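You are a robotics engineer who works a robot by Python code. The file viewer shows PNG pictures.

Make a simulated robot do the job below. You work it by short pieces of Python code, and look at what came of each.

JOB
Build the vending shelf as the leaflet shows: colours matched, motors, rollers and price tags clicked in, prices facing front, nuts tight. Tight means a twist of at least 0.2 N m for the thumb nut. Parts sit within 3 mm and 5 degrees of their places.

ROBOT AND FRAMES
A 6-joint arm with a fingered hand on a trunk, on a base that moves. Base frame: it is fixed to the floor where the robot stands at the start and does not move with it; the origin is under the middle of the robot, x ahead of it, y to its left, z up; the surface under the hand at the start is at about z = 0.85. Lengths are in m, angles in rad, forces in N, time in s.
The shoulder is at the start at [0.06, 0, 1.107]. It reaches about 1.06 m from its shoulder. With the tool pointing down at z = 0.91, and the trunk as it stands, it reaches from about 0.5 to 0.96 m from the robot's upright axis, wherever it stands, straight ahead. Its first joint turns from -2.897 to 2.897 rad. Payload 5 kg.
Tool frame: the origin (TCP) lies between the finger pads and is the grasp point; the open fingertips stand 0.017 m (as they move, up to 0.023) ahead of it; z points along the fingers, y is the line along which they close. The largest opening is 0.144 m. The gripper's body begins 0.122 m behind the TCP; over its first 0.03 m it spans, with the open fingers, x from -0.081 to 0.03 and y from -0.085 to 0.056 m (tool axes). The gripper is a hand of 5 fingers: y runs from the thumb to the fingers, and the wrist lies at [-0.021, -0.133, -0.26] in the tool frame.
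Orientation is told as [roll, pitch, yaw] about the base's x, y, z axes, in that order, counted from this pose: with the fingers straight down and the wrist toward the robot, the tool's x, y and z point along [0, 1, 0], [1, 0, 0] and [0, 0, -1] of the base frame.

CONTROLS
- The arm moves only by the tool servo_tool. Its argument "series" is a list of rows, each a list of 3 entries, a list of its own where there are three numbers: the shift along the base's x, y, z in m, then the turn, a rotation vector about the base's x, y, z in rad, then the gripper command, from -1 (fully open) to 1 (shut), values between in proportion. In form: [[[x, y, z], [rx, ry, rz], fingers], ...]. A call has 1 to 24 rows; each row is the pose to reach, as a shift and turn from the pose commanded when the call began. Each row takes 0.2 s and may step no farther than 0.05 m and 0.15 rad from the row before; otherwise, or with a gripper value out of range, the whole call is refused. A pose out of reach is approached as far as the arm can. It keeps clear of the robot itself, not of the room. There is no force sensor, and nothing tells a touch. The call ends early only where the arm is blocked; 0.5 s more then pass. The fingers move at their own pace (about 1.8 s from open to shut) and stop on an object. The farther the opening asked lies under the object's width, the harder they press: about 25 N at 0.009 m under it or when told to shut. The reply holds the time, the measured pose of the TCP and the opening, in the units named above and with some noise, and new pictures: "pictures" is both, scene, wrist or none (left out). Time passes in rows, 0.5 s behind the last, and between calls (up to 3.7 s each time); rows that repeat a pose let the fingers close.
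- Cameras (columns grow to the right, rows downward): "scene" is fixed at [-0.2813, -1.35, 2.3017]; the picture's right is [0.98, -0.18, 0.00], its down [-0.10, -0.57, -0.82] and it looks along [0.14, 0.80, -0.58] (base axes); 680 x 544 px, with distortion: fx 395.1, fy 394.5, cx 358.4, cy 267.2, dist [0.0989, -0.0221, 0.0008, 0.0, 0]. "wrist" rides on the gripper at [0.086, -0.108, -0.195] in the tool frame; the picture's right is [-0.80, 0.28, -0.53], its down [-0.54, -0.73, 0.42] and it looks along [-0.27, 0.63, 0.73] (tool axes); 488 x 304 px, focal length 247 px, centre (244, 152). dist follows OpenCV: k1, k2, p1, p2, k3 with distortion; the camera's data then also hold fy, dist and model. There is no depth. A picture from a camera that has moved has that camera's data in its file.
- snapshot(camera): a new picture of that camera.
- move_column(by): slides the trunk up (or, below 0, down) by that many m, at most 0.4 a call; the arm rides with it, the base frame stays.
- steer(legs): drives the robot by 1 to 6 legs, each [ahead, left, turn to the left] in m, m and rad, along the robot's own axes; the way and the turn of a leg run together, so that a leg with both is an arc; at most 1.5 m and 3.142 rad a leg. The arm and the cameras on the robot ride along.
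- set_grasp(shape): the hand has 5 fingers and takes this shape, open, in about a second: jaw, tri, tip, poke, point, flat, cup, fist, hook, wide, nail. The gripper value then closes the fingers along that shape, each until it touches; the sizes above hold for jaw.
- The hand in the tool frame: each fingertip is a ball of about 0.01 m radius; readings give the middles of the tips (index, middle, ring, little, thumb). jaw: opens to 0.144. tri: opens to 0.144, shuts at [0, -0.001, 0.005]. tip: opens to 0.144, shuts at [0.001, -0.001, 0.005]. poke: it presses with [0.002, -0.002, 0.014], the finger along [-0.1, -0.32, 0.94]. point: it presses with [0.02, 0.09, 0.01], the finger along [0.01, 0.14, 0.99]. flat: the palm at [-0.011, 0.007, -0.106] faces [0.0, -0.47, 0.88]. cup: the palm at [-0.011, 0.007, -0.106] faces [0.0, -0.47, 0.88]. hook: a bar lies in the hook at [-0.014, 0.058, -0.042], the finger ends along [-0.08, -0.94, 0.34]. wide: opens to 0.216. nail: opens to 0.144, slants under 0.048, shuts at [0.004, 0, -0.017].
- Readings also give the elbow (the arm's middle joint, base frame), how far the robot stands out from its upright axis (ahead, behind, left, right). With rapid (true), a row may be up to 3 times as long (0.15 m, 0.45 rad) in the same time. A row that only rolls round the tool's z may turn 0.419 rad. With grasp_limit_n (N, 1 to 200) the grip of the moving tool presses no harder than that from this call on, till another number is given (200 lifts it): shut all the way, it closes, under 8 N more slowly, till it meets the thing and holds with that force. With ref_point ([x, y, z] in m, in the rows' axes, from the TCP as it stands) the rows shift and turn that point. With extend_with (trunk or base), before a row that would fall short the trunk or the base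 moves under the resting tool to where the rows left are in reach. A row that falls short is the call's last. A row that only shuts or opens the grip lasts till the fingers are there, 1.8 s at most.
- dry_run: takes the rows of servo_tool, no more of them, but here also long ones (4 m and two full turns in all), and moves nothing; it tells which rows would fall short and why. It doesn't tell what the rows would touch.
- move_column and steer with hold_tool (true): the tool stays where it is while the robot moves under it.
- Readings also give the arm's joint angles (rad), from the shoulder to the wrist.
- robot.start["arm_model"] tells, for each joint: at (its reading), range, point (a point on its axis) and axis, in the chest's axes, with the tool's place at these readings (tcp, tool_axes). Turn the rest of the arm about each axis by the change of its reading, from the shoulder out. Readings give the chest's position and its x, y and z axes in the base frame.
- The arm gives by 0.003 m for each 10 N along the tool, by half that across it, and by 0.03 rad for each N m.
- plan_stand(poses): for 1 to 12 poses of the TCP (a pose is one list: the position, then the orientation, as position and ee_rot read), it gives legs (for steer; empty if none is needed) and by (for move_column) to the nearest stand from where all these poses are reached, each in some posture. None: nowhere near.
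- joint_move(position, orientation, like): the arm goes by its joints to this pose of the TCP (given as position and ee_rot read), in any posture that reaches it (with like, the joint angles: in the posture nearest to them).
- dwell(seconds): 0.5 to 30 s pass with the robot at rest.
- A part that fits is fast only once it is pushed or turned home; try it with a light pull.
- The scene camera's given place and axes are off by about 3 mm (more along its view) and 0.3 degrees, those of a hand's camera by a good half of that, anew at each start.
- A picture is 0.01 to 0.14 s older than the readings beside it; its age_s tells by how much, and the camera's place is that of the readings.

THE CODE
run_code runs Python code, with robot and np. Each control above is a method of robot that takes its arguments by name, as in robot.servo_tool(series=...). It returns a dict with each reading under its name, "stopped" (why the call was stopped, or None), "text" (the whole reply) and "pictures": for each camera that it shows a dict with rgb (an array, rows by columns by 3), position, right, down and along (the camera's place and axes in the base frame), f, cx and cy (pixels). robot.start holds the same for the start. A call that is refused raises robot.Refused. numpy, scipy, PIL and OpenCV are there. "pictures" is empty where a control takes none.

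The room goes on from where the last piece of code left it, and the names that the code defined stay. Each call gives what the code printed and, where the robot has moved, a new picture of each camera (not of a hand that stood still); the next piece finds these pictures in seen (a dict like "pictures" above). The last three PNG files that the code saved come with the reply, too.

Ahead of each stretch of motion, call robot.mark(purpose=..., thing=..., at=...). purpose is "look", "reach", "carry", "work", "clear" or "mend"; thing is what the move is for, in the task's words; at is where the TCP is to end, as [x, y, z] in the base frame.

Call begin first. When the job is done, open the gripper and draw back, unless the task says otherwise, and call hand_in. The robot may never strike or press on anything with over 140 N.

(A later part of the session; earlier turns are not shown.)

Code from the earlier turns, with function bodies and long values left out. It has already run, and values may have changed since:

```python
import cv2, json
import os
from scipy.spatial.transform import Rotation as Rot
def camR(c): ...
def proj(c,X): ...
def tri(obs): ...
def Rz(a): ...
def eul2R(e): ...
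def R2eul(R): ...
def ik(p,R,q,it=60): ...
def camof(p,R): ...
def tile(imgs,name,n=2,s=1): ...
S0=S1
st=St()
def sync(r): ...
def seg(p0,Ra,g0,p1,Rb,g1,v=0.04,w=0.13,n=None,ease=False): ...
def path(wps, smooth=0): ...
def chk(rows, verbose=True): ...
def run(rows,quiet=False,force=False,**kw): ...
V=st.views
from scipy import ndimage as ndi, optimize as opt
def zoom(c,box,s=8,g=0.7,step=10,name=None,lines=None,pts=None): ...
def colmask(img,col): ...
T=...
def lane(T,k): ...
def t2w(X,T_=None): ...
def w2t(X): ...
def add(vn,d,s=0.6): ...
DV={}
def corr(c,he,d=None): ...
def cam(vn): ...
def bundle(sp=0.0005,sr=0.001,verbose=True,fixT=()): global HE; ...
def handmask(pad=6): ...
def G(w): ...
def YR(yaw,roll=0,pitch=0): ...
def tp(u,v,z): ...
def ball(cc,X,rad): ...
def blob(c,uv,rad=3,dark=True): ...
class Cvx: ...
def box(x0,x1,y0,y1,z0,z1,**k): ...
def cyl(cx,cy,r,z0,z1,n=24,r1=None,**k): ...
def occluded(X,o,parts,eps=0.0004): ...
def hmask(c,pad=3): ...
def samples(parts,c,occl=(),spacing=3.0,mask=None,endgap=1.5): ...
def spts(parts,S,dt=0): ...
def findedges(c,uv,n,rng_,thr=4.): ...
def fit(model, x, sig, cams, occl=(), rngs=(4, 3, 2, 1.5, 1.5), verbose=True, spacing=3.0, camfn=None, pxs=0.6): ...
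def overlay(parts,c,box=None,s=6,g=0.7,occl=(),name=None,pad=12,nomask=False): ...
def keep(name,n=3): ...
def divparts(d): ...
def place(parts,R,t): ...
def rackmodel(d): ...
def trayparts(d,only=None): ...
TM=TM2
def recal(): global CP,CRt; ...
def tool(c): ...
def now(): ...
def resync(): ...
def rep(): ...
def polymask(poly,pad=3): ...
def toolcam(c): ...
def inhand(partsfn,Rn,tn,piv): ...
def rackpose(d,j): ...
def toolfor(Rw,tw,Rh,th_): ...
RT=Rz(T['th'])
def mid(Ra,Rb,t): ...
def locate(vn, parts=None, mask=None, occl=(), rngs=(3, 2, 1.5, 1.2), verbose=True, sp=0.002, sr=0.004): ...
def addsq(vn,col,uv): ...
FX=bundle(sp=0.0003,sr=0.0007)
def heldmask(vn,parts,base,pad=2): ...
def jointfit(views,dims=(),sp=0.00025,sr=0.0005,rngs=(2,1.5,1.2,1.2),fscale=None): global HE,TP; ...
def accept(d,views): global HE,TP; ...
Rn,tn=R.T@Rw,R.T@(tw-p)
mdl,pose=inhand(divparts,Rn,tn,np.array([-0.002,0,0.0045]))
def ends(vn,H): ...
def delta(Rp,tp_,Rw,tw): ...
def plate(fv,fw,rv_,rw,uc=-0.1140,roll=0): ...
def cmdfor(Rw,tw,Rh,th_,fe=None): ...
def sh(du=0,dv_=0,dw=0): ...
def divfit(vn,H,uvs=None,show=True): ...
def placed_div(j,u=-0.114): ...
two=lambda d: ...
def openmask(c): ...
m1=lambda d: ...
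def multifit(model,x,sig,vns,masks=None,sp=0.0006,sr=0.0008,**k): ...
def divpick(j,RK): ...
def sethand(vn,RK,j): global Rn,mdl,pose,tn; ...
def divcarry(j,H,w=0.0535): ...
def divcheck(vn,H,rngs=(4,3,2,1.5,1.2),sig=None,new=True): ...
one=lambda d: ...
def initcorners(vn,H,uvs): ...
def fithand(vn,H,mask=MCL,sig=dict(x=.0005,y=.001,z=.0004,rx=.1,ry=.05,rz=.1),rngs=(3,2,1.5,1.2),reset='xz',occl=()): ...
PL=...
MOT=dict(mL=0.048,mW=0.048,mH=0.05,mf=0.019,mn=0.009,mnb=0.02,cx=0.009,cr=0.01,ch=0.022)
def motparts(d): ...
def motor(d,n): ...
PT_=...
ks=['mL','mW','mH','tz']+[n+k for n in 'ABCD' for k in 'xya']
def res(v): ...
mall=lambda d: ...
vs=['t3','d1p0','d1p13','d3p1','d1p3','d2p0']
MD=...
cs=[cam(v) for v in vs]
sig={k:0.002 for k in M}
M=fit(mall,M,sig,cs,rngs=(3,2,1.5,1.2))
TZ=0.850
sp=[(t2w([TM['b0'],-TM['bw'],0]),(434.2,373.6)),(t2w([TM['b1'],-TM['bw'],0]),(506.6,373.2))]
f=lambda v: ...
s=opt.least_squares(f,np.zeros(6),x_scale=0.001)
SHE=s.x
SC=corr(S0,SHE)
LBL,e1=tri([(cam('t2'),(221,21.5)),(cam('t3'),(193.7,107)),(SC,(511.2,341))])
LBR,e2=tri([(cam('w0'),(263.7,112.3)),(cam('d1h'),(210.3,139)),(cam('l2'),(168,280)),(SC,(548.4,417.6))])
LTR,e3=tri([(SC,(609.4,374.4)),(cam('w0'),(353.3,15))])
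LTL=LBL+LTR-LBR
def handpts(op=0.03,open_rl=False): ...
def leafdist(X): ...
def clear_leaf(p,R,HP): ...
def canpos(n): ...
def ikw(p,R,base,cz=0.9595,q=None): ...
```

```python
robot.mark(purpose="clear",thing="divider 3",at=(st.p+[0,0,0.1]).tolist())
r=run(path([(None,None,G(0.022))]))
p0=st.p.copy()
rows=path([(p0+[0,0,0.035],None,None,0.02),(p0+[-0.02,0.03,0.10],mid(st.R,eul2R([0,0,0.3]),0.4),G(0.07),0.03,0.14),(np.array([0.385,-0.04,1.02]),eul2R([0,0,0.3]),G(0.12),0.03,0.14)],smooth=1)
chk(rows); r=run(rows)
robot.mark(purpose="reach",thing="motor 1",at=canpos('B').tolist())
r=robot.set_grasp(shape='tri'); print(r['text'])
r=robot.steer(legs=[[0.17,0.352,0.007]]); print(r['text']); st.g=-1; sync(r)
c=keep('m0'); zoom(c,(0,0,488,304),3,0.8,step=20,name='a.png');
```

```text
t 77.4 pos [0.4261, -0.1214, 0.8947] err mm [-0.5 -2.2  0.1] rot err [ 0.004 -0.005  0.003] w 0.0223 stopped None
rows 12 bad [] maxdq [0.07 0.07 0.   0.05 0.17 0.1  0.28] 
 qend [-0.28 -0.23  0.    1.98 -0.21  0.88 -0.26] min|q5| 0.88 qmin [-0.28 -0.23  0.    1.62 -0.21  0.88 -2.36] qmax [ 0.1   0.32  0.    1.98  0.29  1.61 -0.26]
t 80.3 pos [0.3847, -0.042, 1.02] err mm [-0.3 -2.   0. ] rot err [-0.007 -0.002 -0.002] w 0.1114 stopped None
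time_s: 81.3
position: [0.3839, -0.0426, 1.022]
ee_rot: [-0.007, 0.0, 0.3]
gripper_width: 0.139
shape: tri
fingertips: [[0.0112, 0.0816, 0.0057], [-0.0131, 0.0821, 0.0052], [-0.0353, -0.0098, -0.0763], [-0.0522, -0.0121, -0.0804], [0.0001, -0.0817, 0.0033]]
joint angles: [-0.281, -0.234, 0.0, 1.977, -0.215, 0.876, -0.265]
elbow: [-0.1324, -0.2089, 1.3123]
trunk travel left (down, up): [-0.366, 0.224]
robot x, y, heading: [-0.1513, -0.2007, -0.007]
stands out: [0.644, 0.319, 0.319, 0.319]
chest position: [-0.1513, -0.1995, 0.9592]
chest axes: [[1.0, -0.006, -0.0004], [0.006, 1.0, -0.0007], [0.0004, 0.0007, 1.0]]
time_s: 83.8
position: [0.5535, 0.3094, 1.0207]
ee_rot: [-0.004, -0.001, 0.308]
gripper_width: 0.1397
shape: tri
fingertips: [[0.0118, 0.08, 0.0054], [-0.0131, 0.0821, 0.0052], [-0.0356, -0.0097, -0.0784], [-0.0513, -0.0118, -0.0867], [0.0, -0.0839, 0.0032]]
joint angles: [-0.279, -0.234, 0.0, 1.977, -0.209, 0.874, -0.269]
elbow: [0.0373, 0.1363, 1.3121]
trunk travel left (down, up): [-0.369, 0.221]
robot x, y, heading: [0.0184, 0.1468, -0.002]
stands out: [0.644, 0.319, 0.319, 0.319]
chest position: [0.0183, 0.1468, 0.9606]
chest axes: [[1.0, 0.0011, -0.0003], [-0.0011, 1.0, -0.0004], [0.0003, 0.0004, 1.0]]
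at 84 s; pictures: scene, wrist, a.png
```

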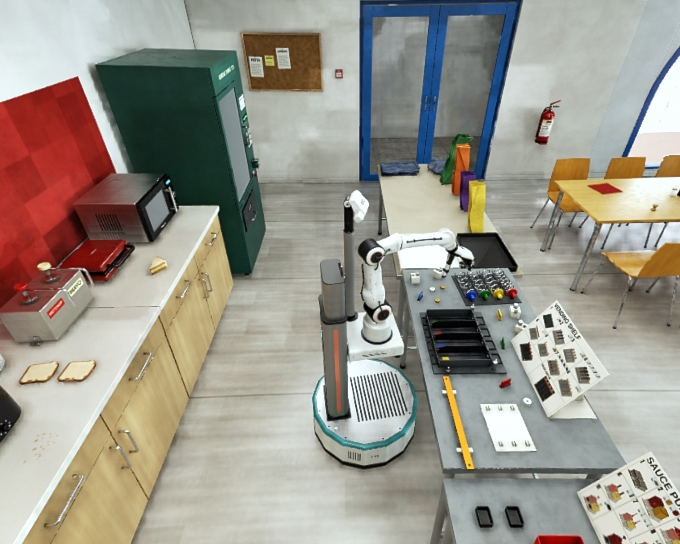

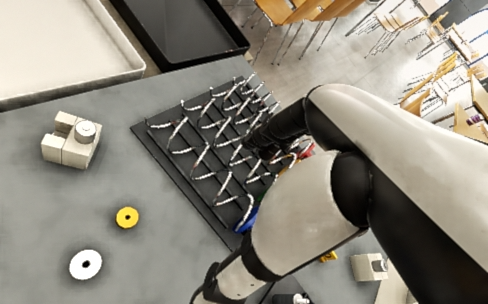

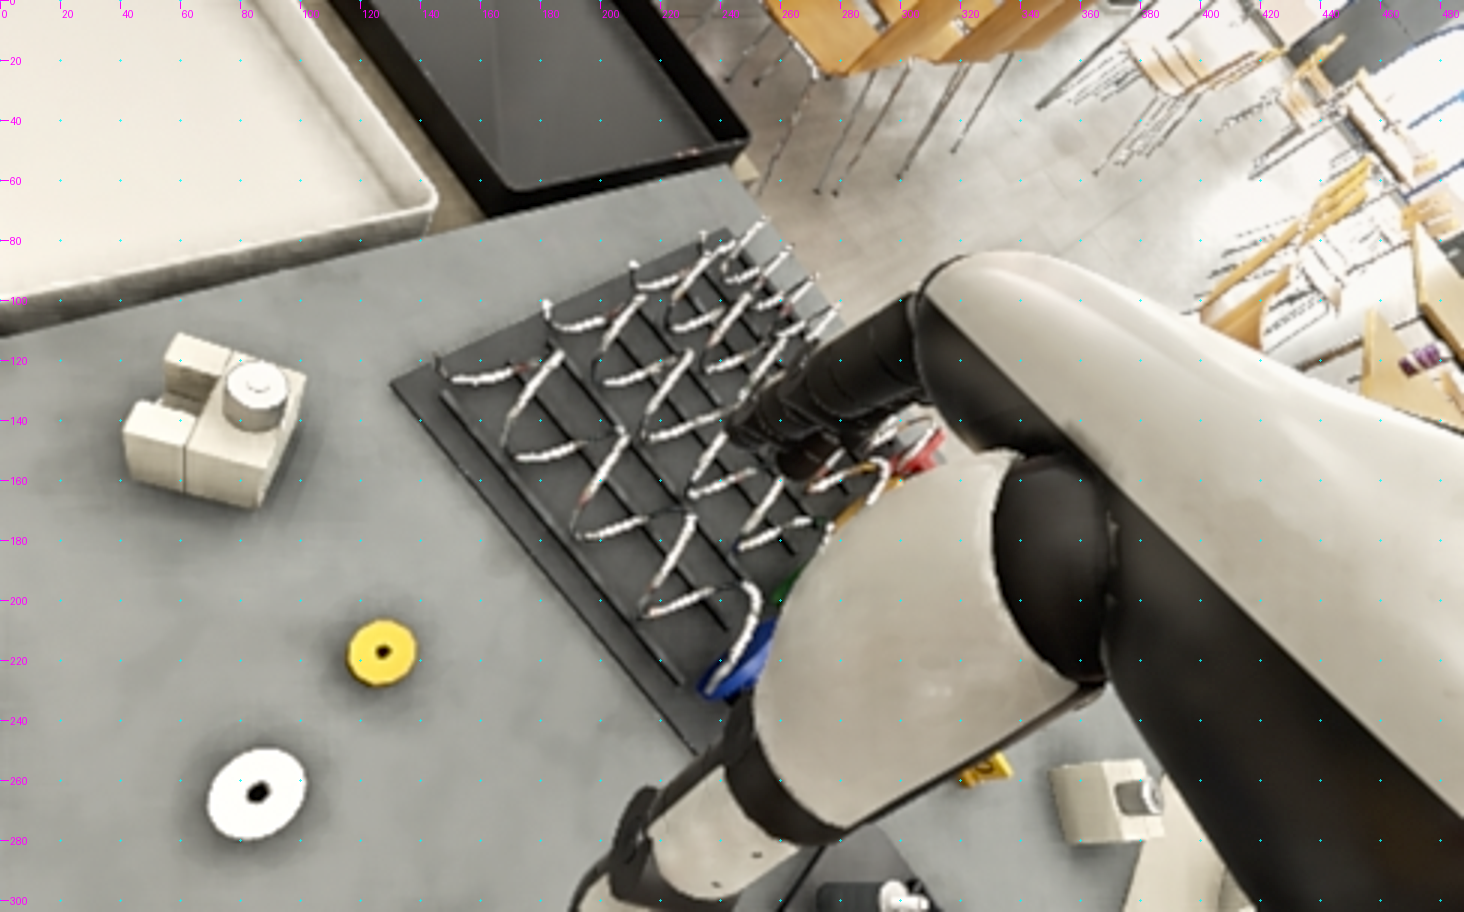

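```python
resync()
def hmask(c,pad=3):
    m=np.zeros((304,488),np.uint8)
    tips=np.array(c.get('tips',robot.start['fingertips'])); op=np.clip((-tips[4,1]-0.011)/0.072,0,1)
    a=np.array([(262,135),(270,120),(305,95),(320,84),(345,85),(488,145),(488,304),(415,304),(378,242),(368,228),(285,257),(262,254),(250,241),(256,215),(262,185),(275,165)],float)
    b=np.array([(262,135),(270,120),(305,95),(320,84),(345,85),(488,145),(488,304),(415,304),(378,242),(368,232),(290,284),(262,283),(240,258),(251,225),(258,200),(275,175)],float)
    cv2.fillPoly(m,[np.round(a+(b-a)*min(1,op*2.5)).astype(np.int32)],1)
    c0=camof(np.zeros(3),np.eye(3)); uv=proj(c0,tips)
    for k,(an,rad) in {0:((275,140),10),1:((285,165),10),2:((300,175),9),4:((250,int(232+22*min(1,op*2.5))),15)}.items():
        cv2.line(m,tuple(int(round(z)) for z in uv[k]),an,1,2*rad)
    return cv2.dilate(m,np.ones((2*pad+1,2*pad+1),np.uint8))
M.update(MOT); M['tz']=TZ
def fitmotor(n,vns,rngs=(4,3,2,1.5,1.2),show=True,sig=None,occl=()):
    global M
    cs=[cam(v) for v in vns]
    for c in cs: c['mask']=hmask(c,2)
    M=fit(lambda d:motor(d,n),M,sig or {n+'x':.004,n+'y':.004,n+'a':.05},cs,rngs=rngs,spacing=2,occl=occl)
    if show: return overlay(motor(M,n),cs[0],s=8,g=1.3,nomask=True)
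a=fitmotor('B',['m0']); b=fitmotor('D',['m0','d1p3'])
def canpick(n,R,h=0.0165):
    c=Rz(M[n+'a'])@[M['cx'],0,M['mH']+h-0.005]+[M[n+'x'],M[n+'y'],TZ]
    return c-R@np.array([-0.001,0.002,0.005])
Rp_=eul2R([0,0,0.2]); pk=canpick('B',Rp_)
rows=path([(pk+[0,0,0.032],Rp_,G(0.038),0.03,0.1)]); rows+=[rows[-1]]
chk(rows); r=run(rows); rep(); print(r['fingertips'])
c=keep('m1g0'); tile([a,b,fitmotor('B',['m1g0'])],'a.png',3)
```

```text
resync [-1.4  1.8 -0.8] [-0.0002  0.0017  0.0009]
n [177] med res 0.14 Bx=530.9(0.1) By=497.5(0.1) Ba=-972.1(4.6)
n [0, 81] med res 0.22 Dx=809.9(0.4) Dy=95.7(0.3) Da=1203.6(12.3)
rows 8 bad [] maxdq [0.08 0.05 0.   0.03 0.08 0.03 0.14] 
 qend [-0.72  0.02  0.    1.92 -0.7   0.8   0.62] min|q5| 0.79 qmin [-0.72 -0.23  0.    1.92 -0.7   0.79 -0.27] qmax [-0.28  0.02  0.    1.99 -0.21  0.87  0.62]
t 86.5 pos [0.5376, 0.4862, 0.9432] err mm [ 2.2 -2.2  1.1] rot err [ 0.002 -0.004 -0.002] w 0.0374 stopped None
tool tray-frame [-89.8 533.6  81.1] eul [ 0.0021 -0.0032  0.3428] | err [ 0.8 -0.3 -0.7] [ 0.0031 -0.0023 -0.0011] w 0.0374
[[0.0119, 0.0291, 0.0053], [-0.0117, 0.0291, 0.0057], [-0.0347, -0.0104, -0.0786], [-0.0508, -0.0106, -0.0881], [0.0002, -0.0296, 0.0043]]
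n [154] med res 0.23 Bx=531.7(0.1) By=497.2(0.1) Ba=-974.1(5.1)
at 87 s; pictures: scene, wrist
```

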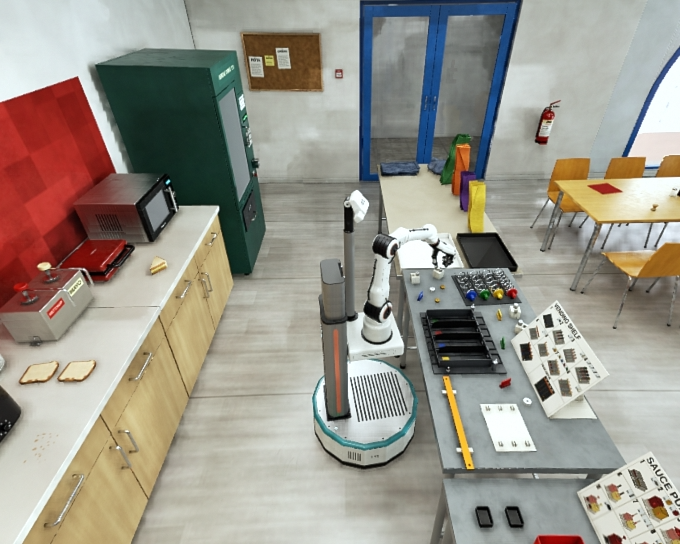

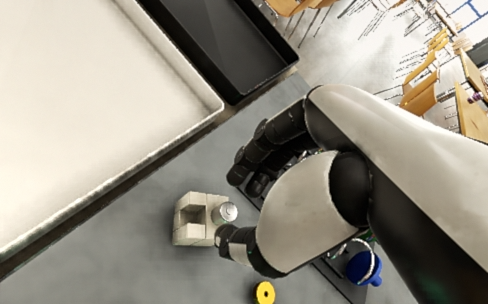

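```python
print(a.shape,b.shape,os.path.getsize('a.png'))
sig=dict(Bx=.002,By=.002,Ba=.02,mL=.001,mW=.001,mH=.001,mn=.001,mnb=.002,mf=.002,cx=.001,cr=.0005,ch=.001,tz=.001)
d_,cs=multifit(lambda d:motor(d,'B'),M,sig,['m1g0','m0','d1p0','d1p13'],[hmask(V['m1g0'],2),None,MD,MD],rngs=(2,1.5,1.2),spacing=2)
tile([overlay(motor(d_,'B'),cs[0],(160,175,260,260),8,1.3,nomask=True),overlay(motor(d_,'B'),cs[1],(25,100,125,185),8,1.3,nomask=True)],'b.png',2)
```

```text
(664, 688, 3) (472, 496, 3) 548505
Bx=531.4 By=497.3 Ba=-973.7 mL=47.6 mW=47.9 mH=44.3 mn=9.9 mnb=20.2 mf=19.0 cx=11.9 cr=10.5 ch=21.1 tz=848.9 | cam shifts [[-0.3, 0.0, -0.3], [0.3, -0.2, -0.1], [-0.1, 0.1, 0.2], [0.1, 0.1, 0.6]]
at 87 s; pictures: b.png
```

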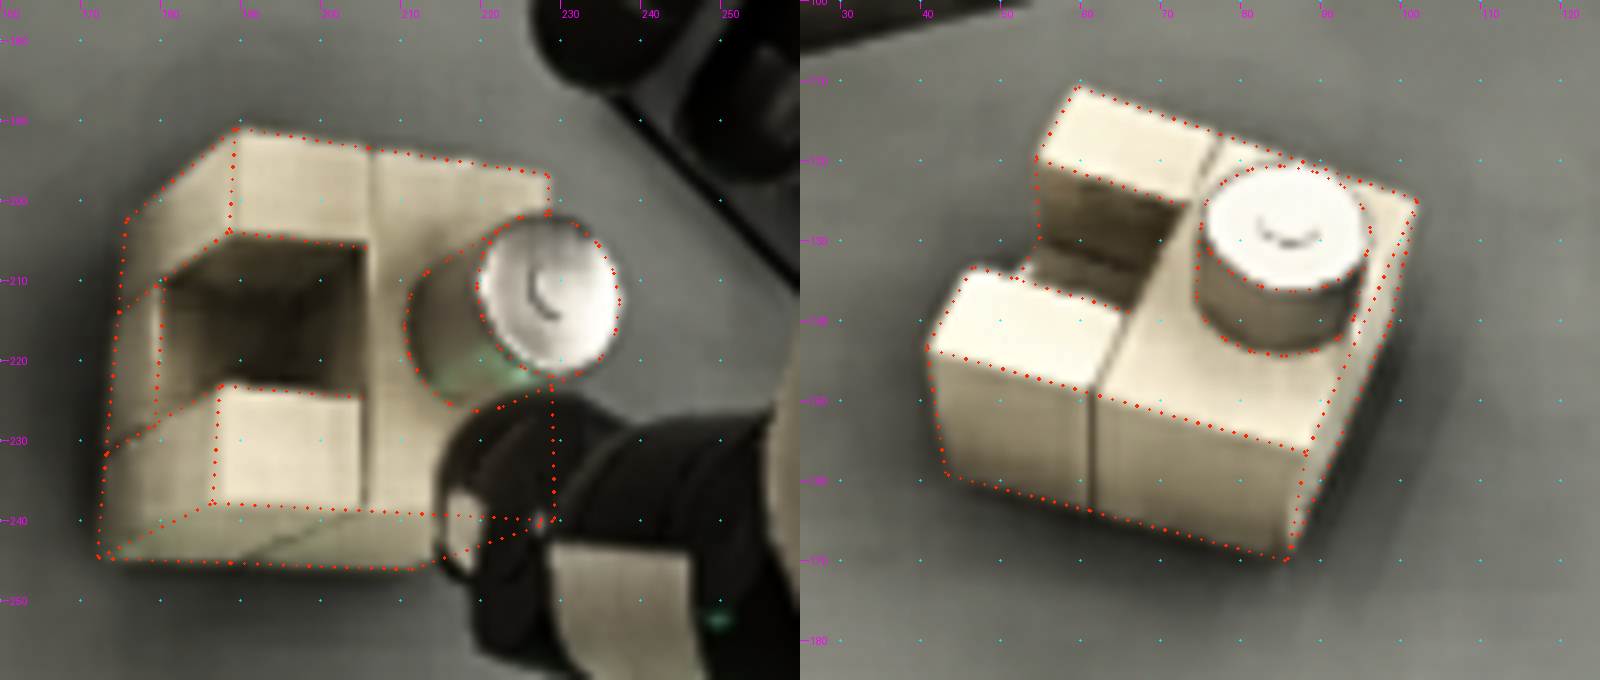

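```python
MOT.update(mL=0.0478,mW=0.0479,mH=0.0442,mn=0.0098,mnb=0.02,mf=0.0205,cx=0.0119,cr=0.0105,ch=0.0211); TZ=0.8493
M.update(MOT); M['tz']=TZ; M.update(Bx=0.5314,By=0.4973,Ba=-0.9737)
pk=canpick('B',Rp_)
rows=path([(pk+[0,0,0.008],None,G(0.034),0.013),(pk,None,None,0.008)]); r=run(rows,grasp_limit_n=12); rep()
c=keep('m1g1')
r=run(path([(None,None,1.0)])); rep(); print(r['fingertips'])
c=keep('m1g2')
robot.mark(purpose="carry",thing="motor 1",at=t2w([0.046,lane(T,3),0.061]).tolist())
r=run(path([(st.p+[0,0,0.012],None,None,0.012),(st.p+[0,0,0.04],None,None,0.028)])); print(r['fingertips']); rep()
c=keep('m1g3')
tile([overlay(motor(M,'B'),cam('m1g1'),(160,150,280,260),6,1.3,nomask=True),overlay(motor(M,'B'),cam('m1g2'),(160,150,280,260),6,1.3,nomask=True),zoom(cam('m1g3'),(160,150,280,260),6,1.3)],'a.png',2)
```

```text
t 87.5 pos [0.5394, 0.4861, 0.9091] err mm [ 3.5 -1.9 -0.9] rot err [ 0.002 -0.004  0.   ] w 0.0349 stopped None
tool tray-frame [-89.2 532.9  49.6] eul [ 0.0017 -0.0028  0.3436] | err [ 0.8 -0.8 -0. ] [ 0.0026 -0.0021 -0.0002] w 0.0349
t 88.4 pos [0.5388, 0.4871, 0.9126] err mm [ 2.9 -0.9  2.6] rot err [ 0.002 -0.004 -0.002] w 0.0173 stopped None
tool tray-frame [-89.3 533.7  50.3] eul [ 0.0033 -0.0024  0.3429] | err [ 0.7 -0.   0.6] [ 0.0039 -0.0012 -0.0009] w 0.0173
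[[0.0128, 0.0217, 0.0067], [-0.0123, 0.0189, 0.0065], [-0.035, -0.01, -0.0793], [-0.0518, -0.0116, -0.0876], [0.0006, -0.0235, 0.0058]]
t 89.3 pos [0.5383, 0.4862, 0.9497] err mm [ 2.4 -1.8 -0.3] rot err [ 0.002 -0.004  0.   ] w 0.0142 stopped None
[[0.0109, 0.0137, 0.0046], [-0.0129, 0.0048, 0.0037], [-0.0349, -0.011, -0.0837], [-0.0512, -0.0115, -0.0919], [0.0006, -0.0088, 0.0013]]
tool tray-frame [-88.9 533.1  88.6] eul [ 0.0027 -0.0022  0.3433] | err [ 1.1 -0.6 -1.1] [ 0.0033 -0.0011 -0.0006] w 0.0142
at 90 s; pictures: scene, wrist, a.png
```

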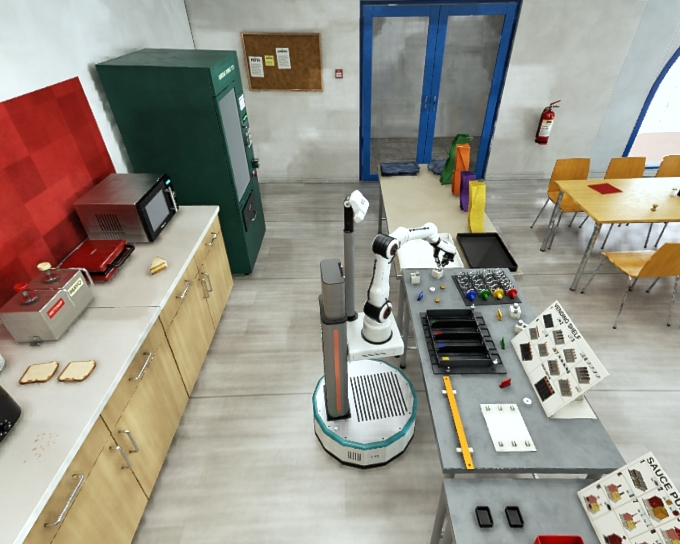

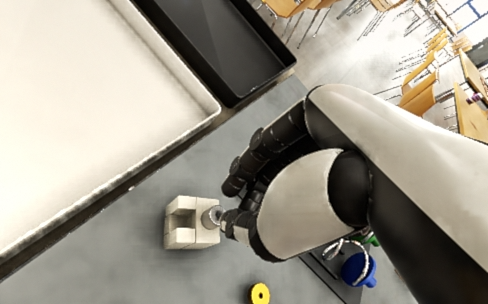

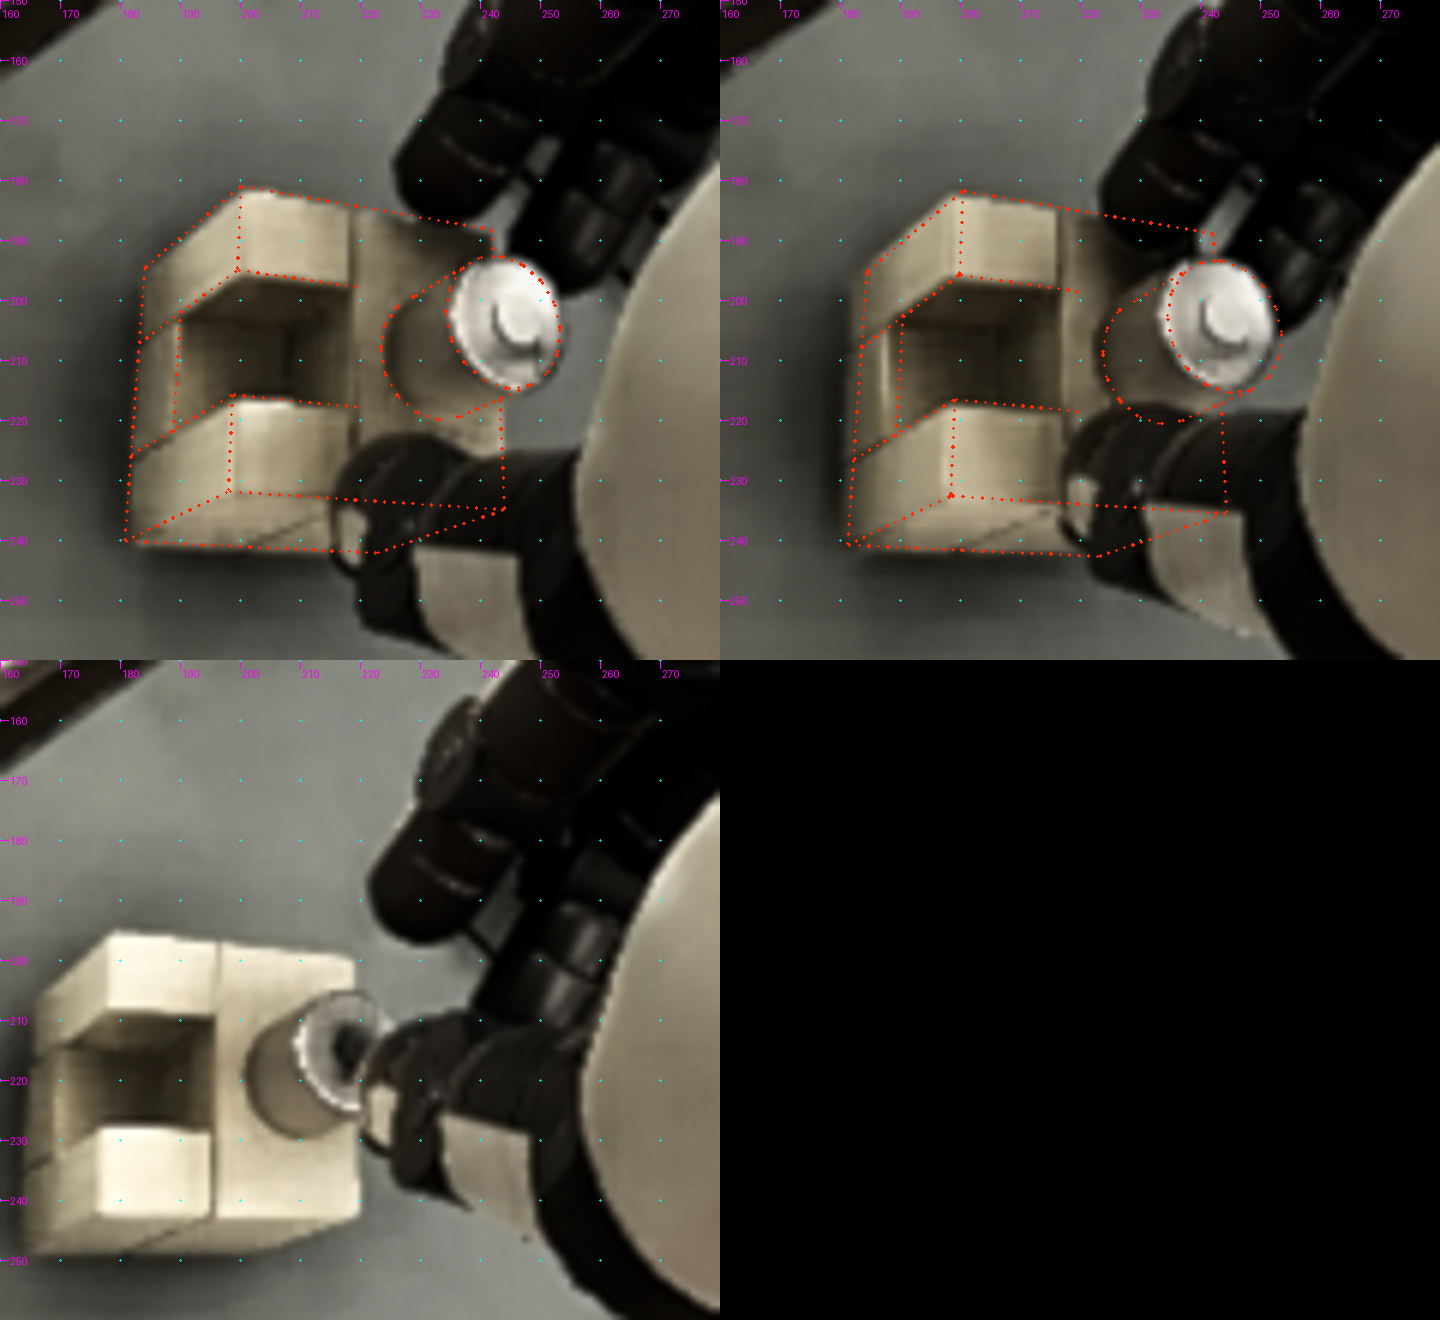

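```python
a=fitmotor('B',['m1g3'])
robot.mark(purpose="mend",thing="motor 1",at=pk.tolist())
pk=canpick('B',Rp_,h=0.0205)
r=run(path([(None,None,G(0.034))]))
rows=path([(pk+[0,0,0.008],None,None,0.015),(pk,None,None,0.008)]); r=run(rows); rep()
r=run(path([(None,None,1.0)])*2); rep(); print(r['fingertips'])
c=keep('m1g4'); overlay(motor(M,'B'),cam('m1g4'),(160,150,280,260),9,1.0,nomask=True,name='a.png');
```

```text
n [129] med res 0.28 Bx=528.2(0.1) By=497.9(0.2) Ba=-946.8(6.2)
t 90.5 pos [0.5384, 0.4862, 0.9494] err mm [ 2.5 -1.8 -0.6] rot err [ 0.002 -0.004 -0.002] w 0.034 stopped None
t 91.6 pos [0.5347, 0.4887, 0.9148] err mm [ 1.7 -0.2  0.8] rot err [ 0.002 -0.004 -0.002] w 0.034 stopped None
tool tray-frame [-92.1 534.4  51.5] eul [ 0.0021 -0.0014  0.3428] | err [ 0.9  0.3 -2.2] [ 0.0025 -0.0006 -0.0011] w 0.034
t 93.1 pos [0.5341, 0.4868, 0.9144] err mm [ 1.1 -2.1  0.4] rot err [ 0.002 -0.004 -0.002] w 0.0117 stopped None
tool tray-frame [-94.2 533.6  52.7] eul [ 0.0009 -0.0019  0.3425] | err [-1.2 -0.5 -1. ] [ 0.0015 -0.0015 -0.0014] w 0.0117
[[0.0133, 0.0161, 0.0061], [-0.0121, 0.0153, 0.0054], [-0.0352, -0.0103, -0.081], [-0.0507, -0.0113, -0.0916], [-0.0002, -0.0179, 0.0039]]
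at 93 s; pictures: scene, wrist, a.png
```

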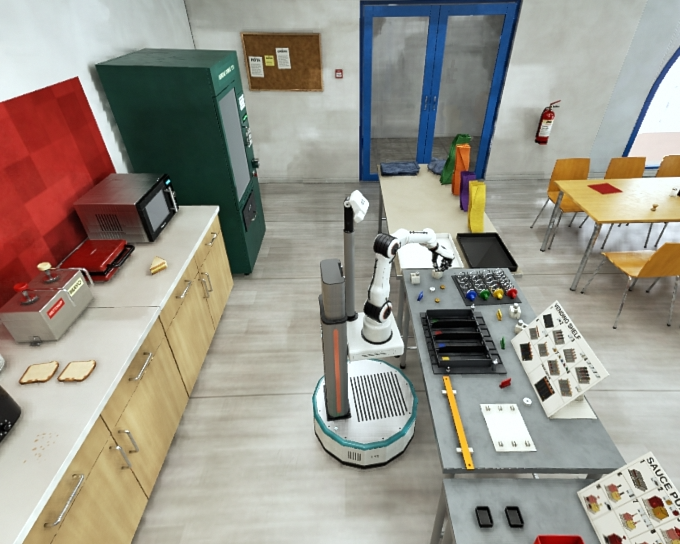

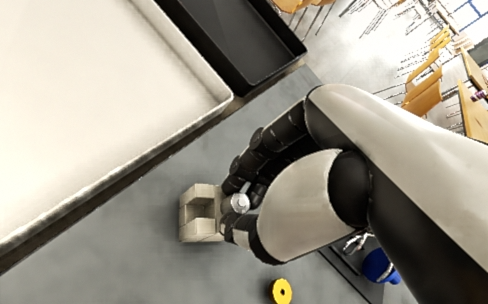

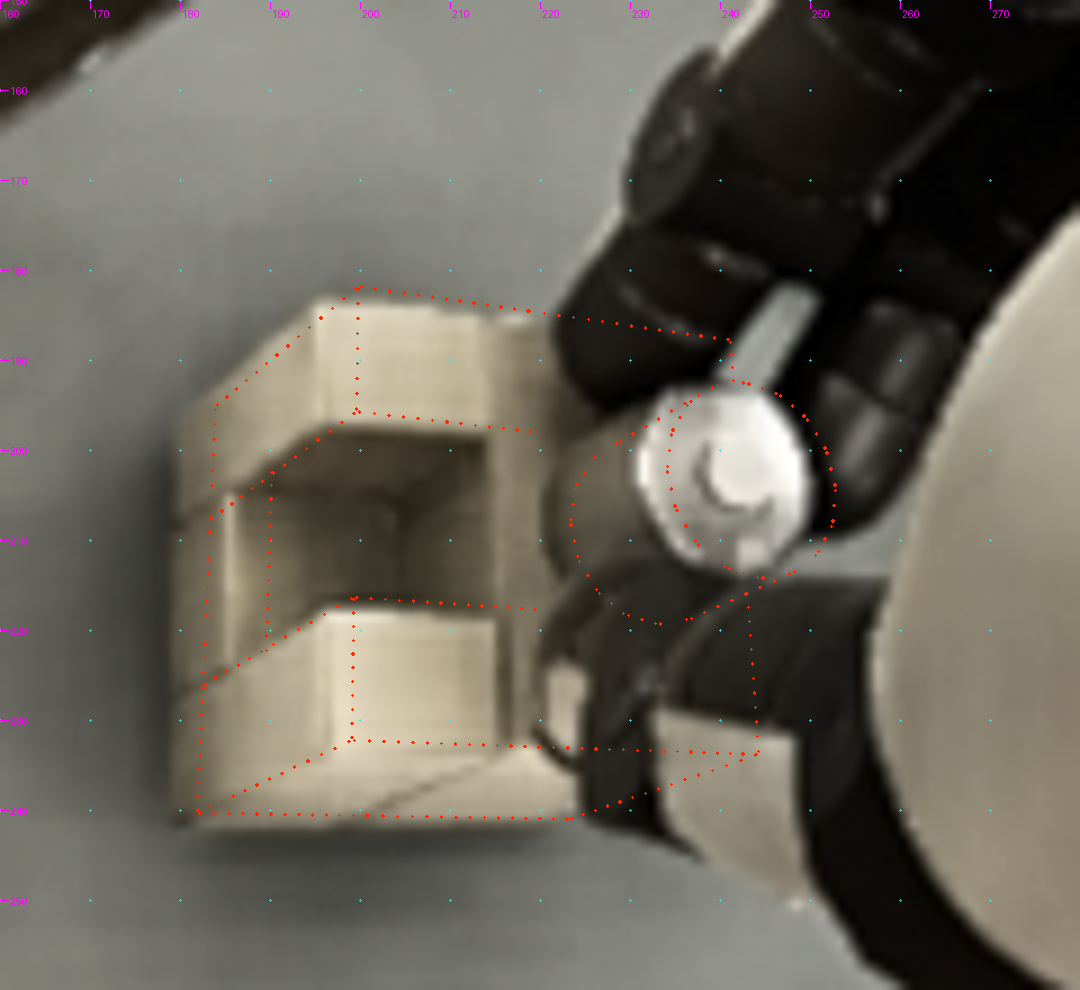

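```python
a=fitmotor('B',['m1g4'],rngs=(5,4,3,2,1.5,1.2))
def sethand2(vn,partsfn,Rw,tw,piv=(0,0,0.005)):
    global mdl,pose,Rn,tn
    c=cam(vn); ct=toolcam(V[vn]); R=camR(c).T@camR(ct); p=c['position']-R@ct['position']
    Rn,tn=R.T@Rw,R.T@(tw-p); mdl,pose=inhand(partsfn,Rn,tn,np.array(piv,float))
    return dict(x=0,y=0,z=0,rx=0,ry=0,rz=0)
def partpose(vn,H):
    Rh,th_=pose(H); c=cam(vn); ct=toolcam(V[vn]); Rw=camR(c).T@camR(ct); pw=c['position']-Rw@ct['position']
    Rp,tp_=Rw@Rh,Rw@th_+pw
    print('part at',(w2t(tp_)*1000).round(1),'rot',Rot.from_matrix(RT.T@Rp).as_rotvec().round(4))
    return Rp,tp_
H=dict(MOT); H.update(sethand2('m1g4',motparts,Rz(M['Ba']),np.array([M['Bx'],M['By'],TZ])))
robot.mark(purpose="carry",thing="motor 1",at=t2w([0.046,lane(T,3),0.063]).tolist())
r=run(path([(st.p+[0,0,0.01],None,None,0.01),(st.p+[0,0,0.04],None,None,0.018)])); print(r['fingertips']); rep()
c=keep('m1g5')
H,ct=fithand('m1g5',H,mask=hmask(c,2),sig=dict(x=.001,y=.001,z=.0007,rx=.05,ry=.05,rz=.05),rngs=(4,3,2,1.5,1.2),reset='')
partpose('m1g5',H)
tile([a,overlay(mdl(H),ct,(160,150,280,260),7,1.0,nomask=True)],'a.png',2)
```

```text
n [137] med res 0.25 Bx=525.3(0.1) By=500.5(0.1) Ba=-905.3(5.4)
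t 94.2 pos [0.5336, 0.4879, 0.9551] err mm [ 0.6 -1.   1.1] rot err [ 0.002 -0.004 -0.002] w 0.0109 stopped None
[[0.0126, 0.0153, 0.006], [-0.0122, 0.0138, 0.0052], [-0.0351, -0.0072, -0.0927], [-0.0531, -0.0076, -0.1006], [-0.0004, -0.0181, 0.004]]
tool tray-frame [-92.5 533.9  92.9] eul [ 0.0013 -0.0034  0.3435] | err [ 0.5 -0.3 -0.7] [ 0.0023 -0.0028 -0.0004] w 0.0109
n [97] med res 0.25 x=0.1(0.3) y=0.5(0.3) z=0.1(0.6) rx=23.2(5.5) ry=-25.4(6.1) rz=-20.6(6.0)
part at [-101.1  543.1   28.9] rot [-0.0339 -0.0004 -0.7398]
at 94 s; pictures: scene, wrist, a.png
```

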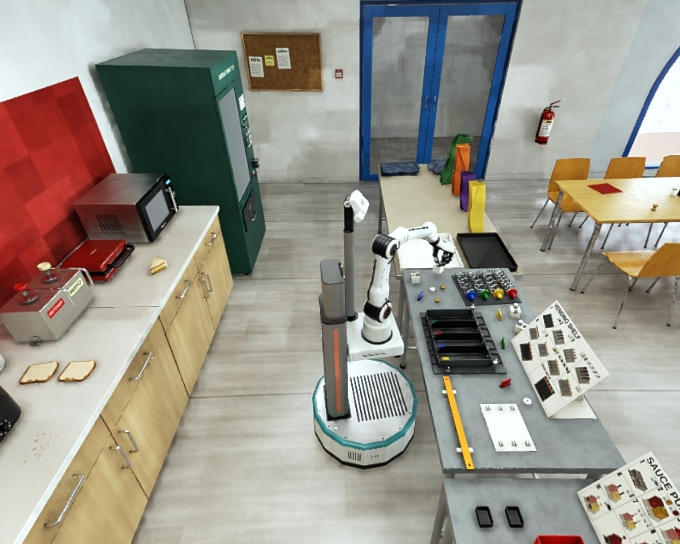

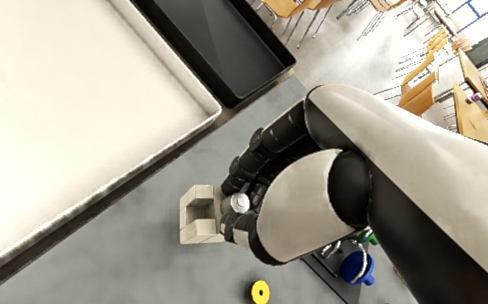

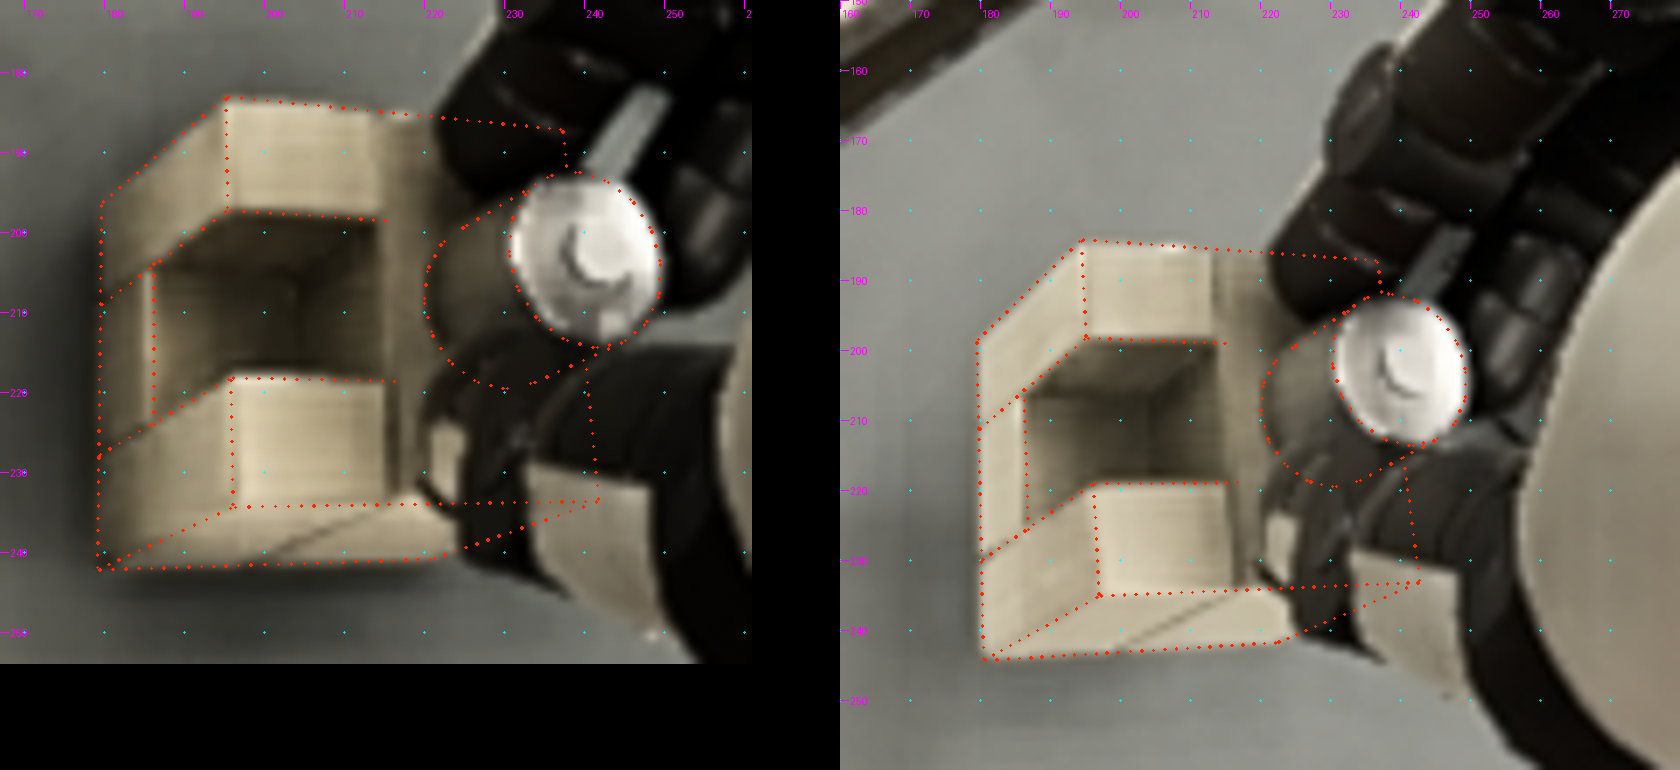

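```python
x=dict(TM); x.update(pt=0.002,pu0=0.0098,pu1=0.0603,pv=0.0251)
cs=[cam('t3'),cam('t2')]
d_=fit(lambda d:trayparts(d,only=['mp']),x,dict(pu0=.001,pu1=.001,pv=.001,ph=.001,pt=.0002),cs,rngs=(1.2,1,1))
TM.update({k:d_[k] for k in('pu0','pu1','pv','ph','pt')}); TP=trayparts(TM)
MU=0.0351
FE0=(np.array([0.0005,-0.0004,-0.0007])@RT.T,np.array([0.002,-0.002,0.0])@RT.T)
Rh,th_=pose(H); k=3
pt,Rt=cmdfor(RT,t2w([MU+0.001,lane(T,k),0.016]),Rh,th_,fe=FE0)
up=lambda p,z:np.array([p[0],p[1],z])
p0=st.p.copy()
rows=path([(up(p0+(pt-p0)*0.1,1.005),mid(st.R,Rt,0.1),None,0.045),(up(pt+(p0-pt)*0.08,1.008),mid(st.R,Rt,0.97),None,0.047),(pt+sh(3,0,45),Rt,None,0.03)],smooth=1)
rows+=seg(rows[-1][0],Rt,1,pt+sh(1,0,8),Rt,1,0.02)+[(pt,Rt,1),(pt,Rt,1)]
chk(rows); r=run(rows); rep(); print(r['fingertips'])
def check(vn,H,partsfn,sig=None,rngs=(3,2,1.5,1.2),box=(130,130,290,290),s=5,g=0.7,new=True,trng=(3,2,1.5,1.2),name='a.png',extra=()):
    if new: keep(vn)
    c=V[vn]; m=hmask(c,2)
    H,ct=fithand(vn,H,mask=m,sig=sig or dict(x=.001,y=.001,z=.0005,rx=.03,ry=.03,rz=.03),rngs=rngs,reset='')
    Rp,tp_=partpose(vn,H); held=place(partsfn(H),Rp,tp_)
    DV[vn]=locate(vn,parts=TP+list(extra),mask=heldmask(vn,held,m),occl=PL,rngs=trng,sp=0.0008,sr=0.001)
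    Rp,tp_=partpose(vn,H); held=place(partsfn(H),Rp,tp_)
    tile([zoom(cam(vn),box,s,g),overlay(TP+held+PL,cam(vn),box,s,g)],name,2)
    return H,Rp,tp_
H,Rp,tp_=check('m1p0',H,motparts)
```

```text
n [651, 193] med res 0.37 pu0=9.4(0.1) pu1=60.1(0.1) pv=25.6(0.1) ph=7.5(0.2) pt=1.6(0.1)
rows 20 bad [] maxdq [0.15 0.11 0.   0.15 0.18 0.13 0.3 ] 
 qend [ 0.82  0.6   0.    1.15  0.04  1.9  -2.42] min|q5| 0.83 qmin [-0.72 -0.25  0.    1.03 -0.7   0.83 -2.42] qmax [0.82 0.6  0.   2.03 0.29 2.03 0.6 ]
t 99.4 pos [0.5784, -0.1914, 0.9411] err mm [ 0.2 -2.5  0.2] rot err [ 0.     0.001 -0.004] w 0.012 stopped None
tool tray-frame [  50.  -132.2   80.6] eul [ 0.0302 -0.0237  1.0785] | err [ 1.  -2.   0.1] [ 0.0027  0.0016 -0.0044] w 0.012
[[0.0124, 0.0161, 0.0063], [-0.0122, 0.0142, 0.0045], [-0.0362, -0.0065, -0.0937], [-0.0529, -0.0064, -0.1004], [0.0011, -0.0183, 0.0042]]
n [84] med res 0.18 x=0.6(0.2) y=0.7(0.3) z=0.1(0.4) rx=36.8(5.8) ry=-13.4(6.5) rz=16.1(6.2)
part at [  35.2 -128.6   17.1] rot [-0.0061  0.0212 -0.0407]
n [1905] med res 0.30 a=-0.6(0.2) b=0.5(0.1) c=-0.3(0.2) d=0.8(0.6) e=-1.6(0.6) f=-0.0(0.3)
part at [  34.9 -127.9   17. ] rot [-0.005   0.0198 -0.0408]
at 99 s; pictures: scene, wrist, a.png
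```

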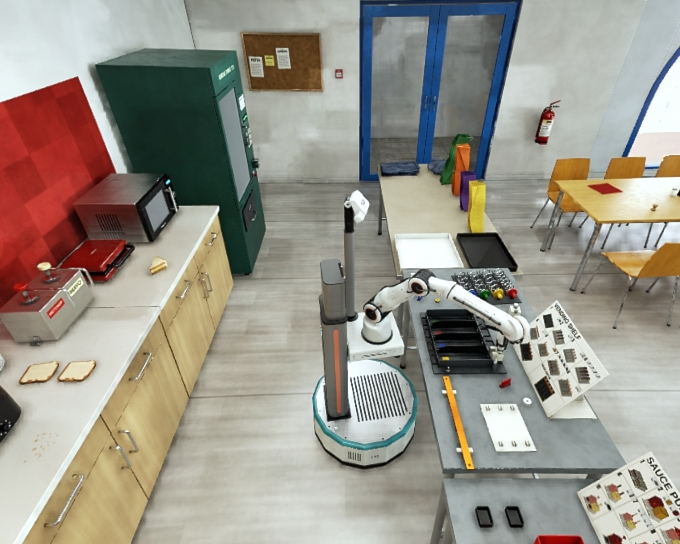

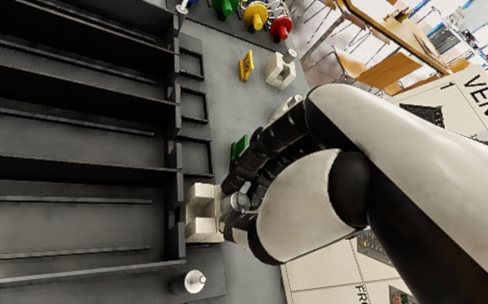

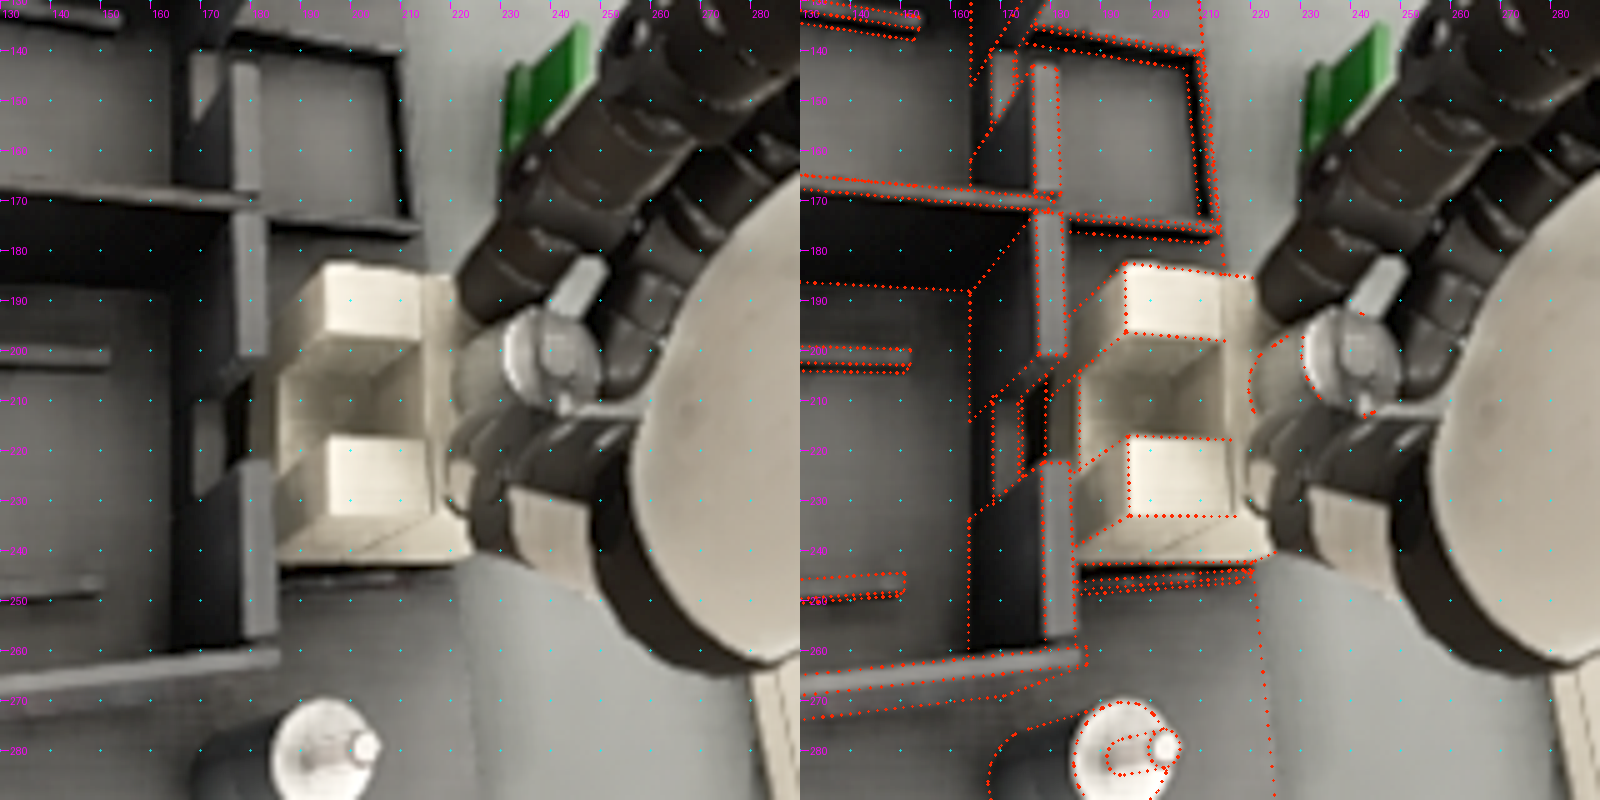

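```python
MU=0.0348
pt,Rt=delta(Rp,tp_,RT,t2w([MU,lane(T,3),0.0105]))
r=run(path([(pt,Rt,None,0.004),(pt,)])); rep()
H,Rp,tp_=check('m1p1',H,motparts,box=(150,150,270,270),s=7)
```

```text
t 100.0 pos [0.5774, -0.1907, 0.9362] err mm [ 0.3 -2.5  1.6] rot err [ 0.005 -0.001 -0.006] w 0.0119 stopped None
tool tray-frame [  47.5 -131.5   75. ] eul [ 0.0153 -0.041   1.1193] | err [-0.1 -1.8  0.7] [ 0.0063  0.0006 -0.0048] w 0.0119
n [87] med res 0.24 x=0.9(0.2) y=1.2(0.3) z=0.1(0.4) rx=37.2(5.9) ry=-49.4(6.7) rz=16.1(6.1)
part at [  35.8 -128.3   10.8] rot [-0.0138 -0.0318 -0.0012]
n [1818] med res 0.28 a=0.3(0.2) b=0.3(0.1) c=-0.9(0.2) d=0.5(0.6) e=-1.1(0.6) f=-1.8(0.4)
part at [  36.4 -127.9   10.1] rot [-0.0132 -0.0328 -0.003 ]
at 100 s; pictures: scene, wrist, a.png
```

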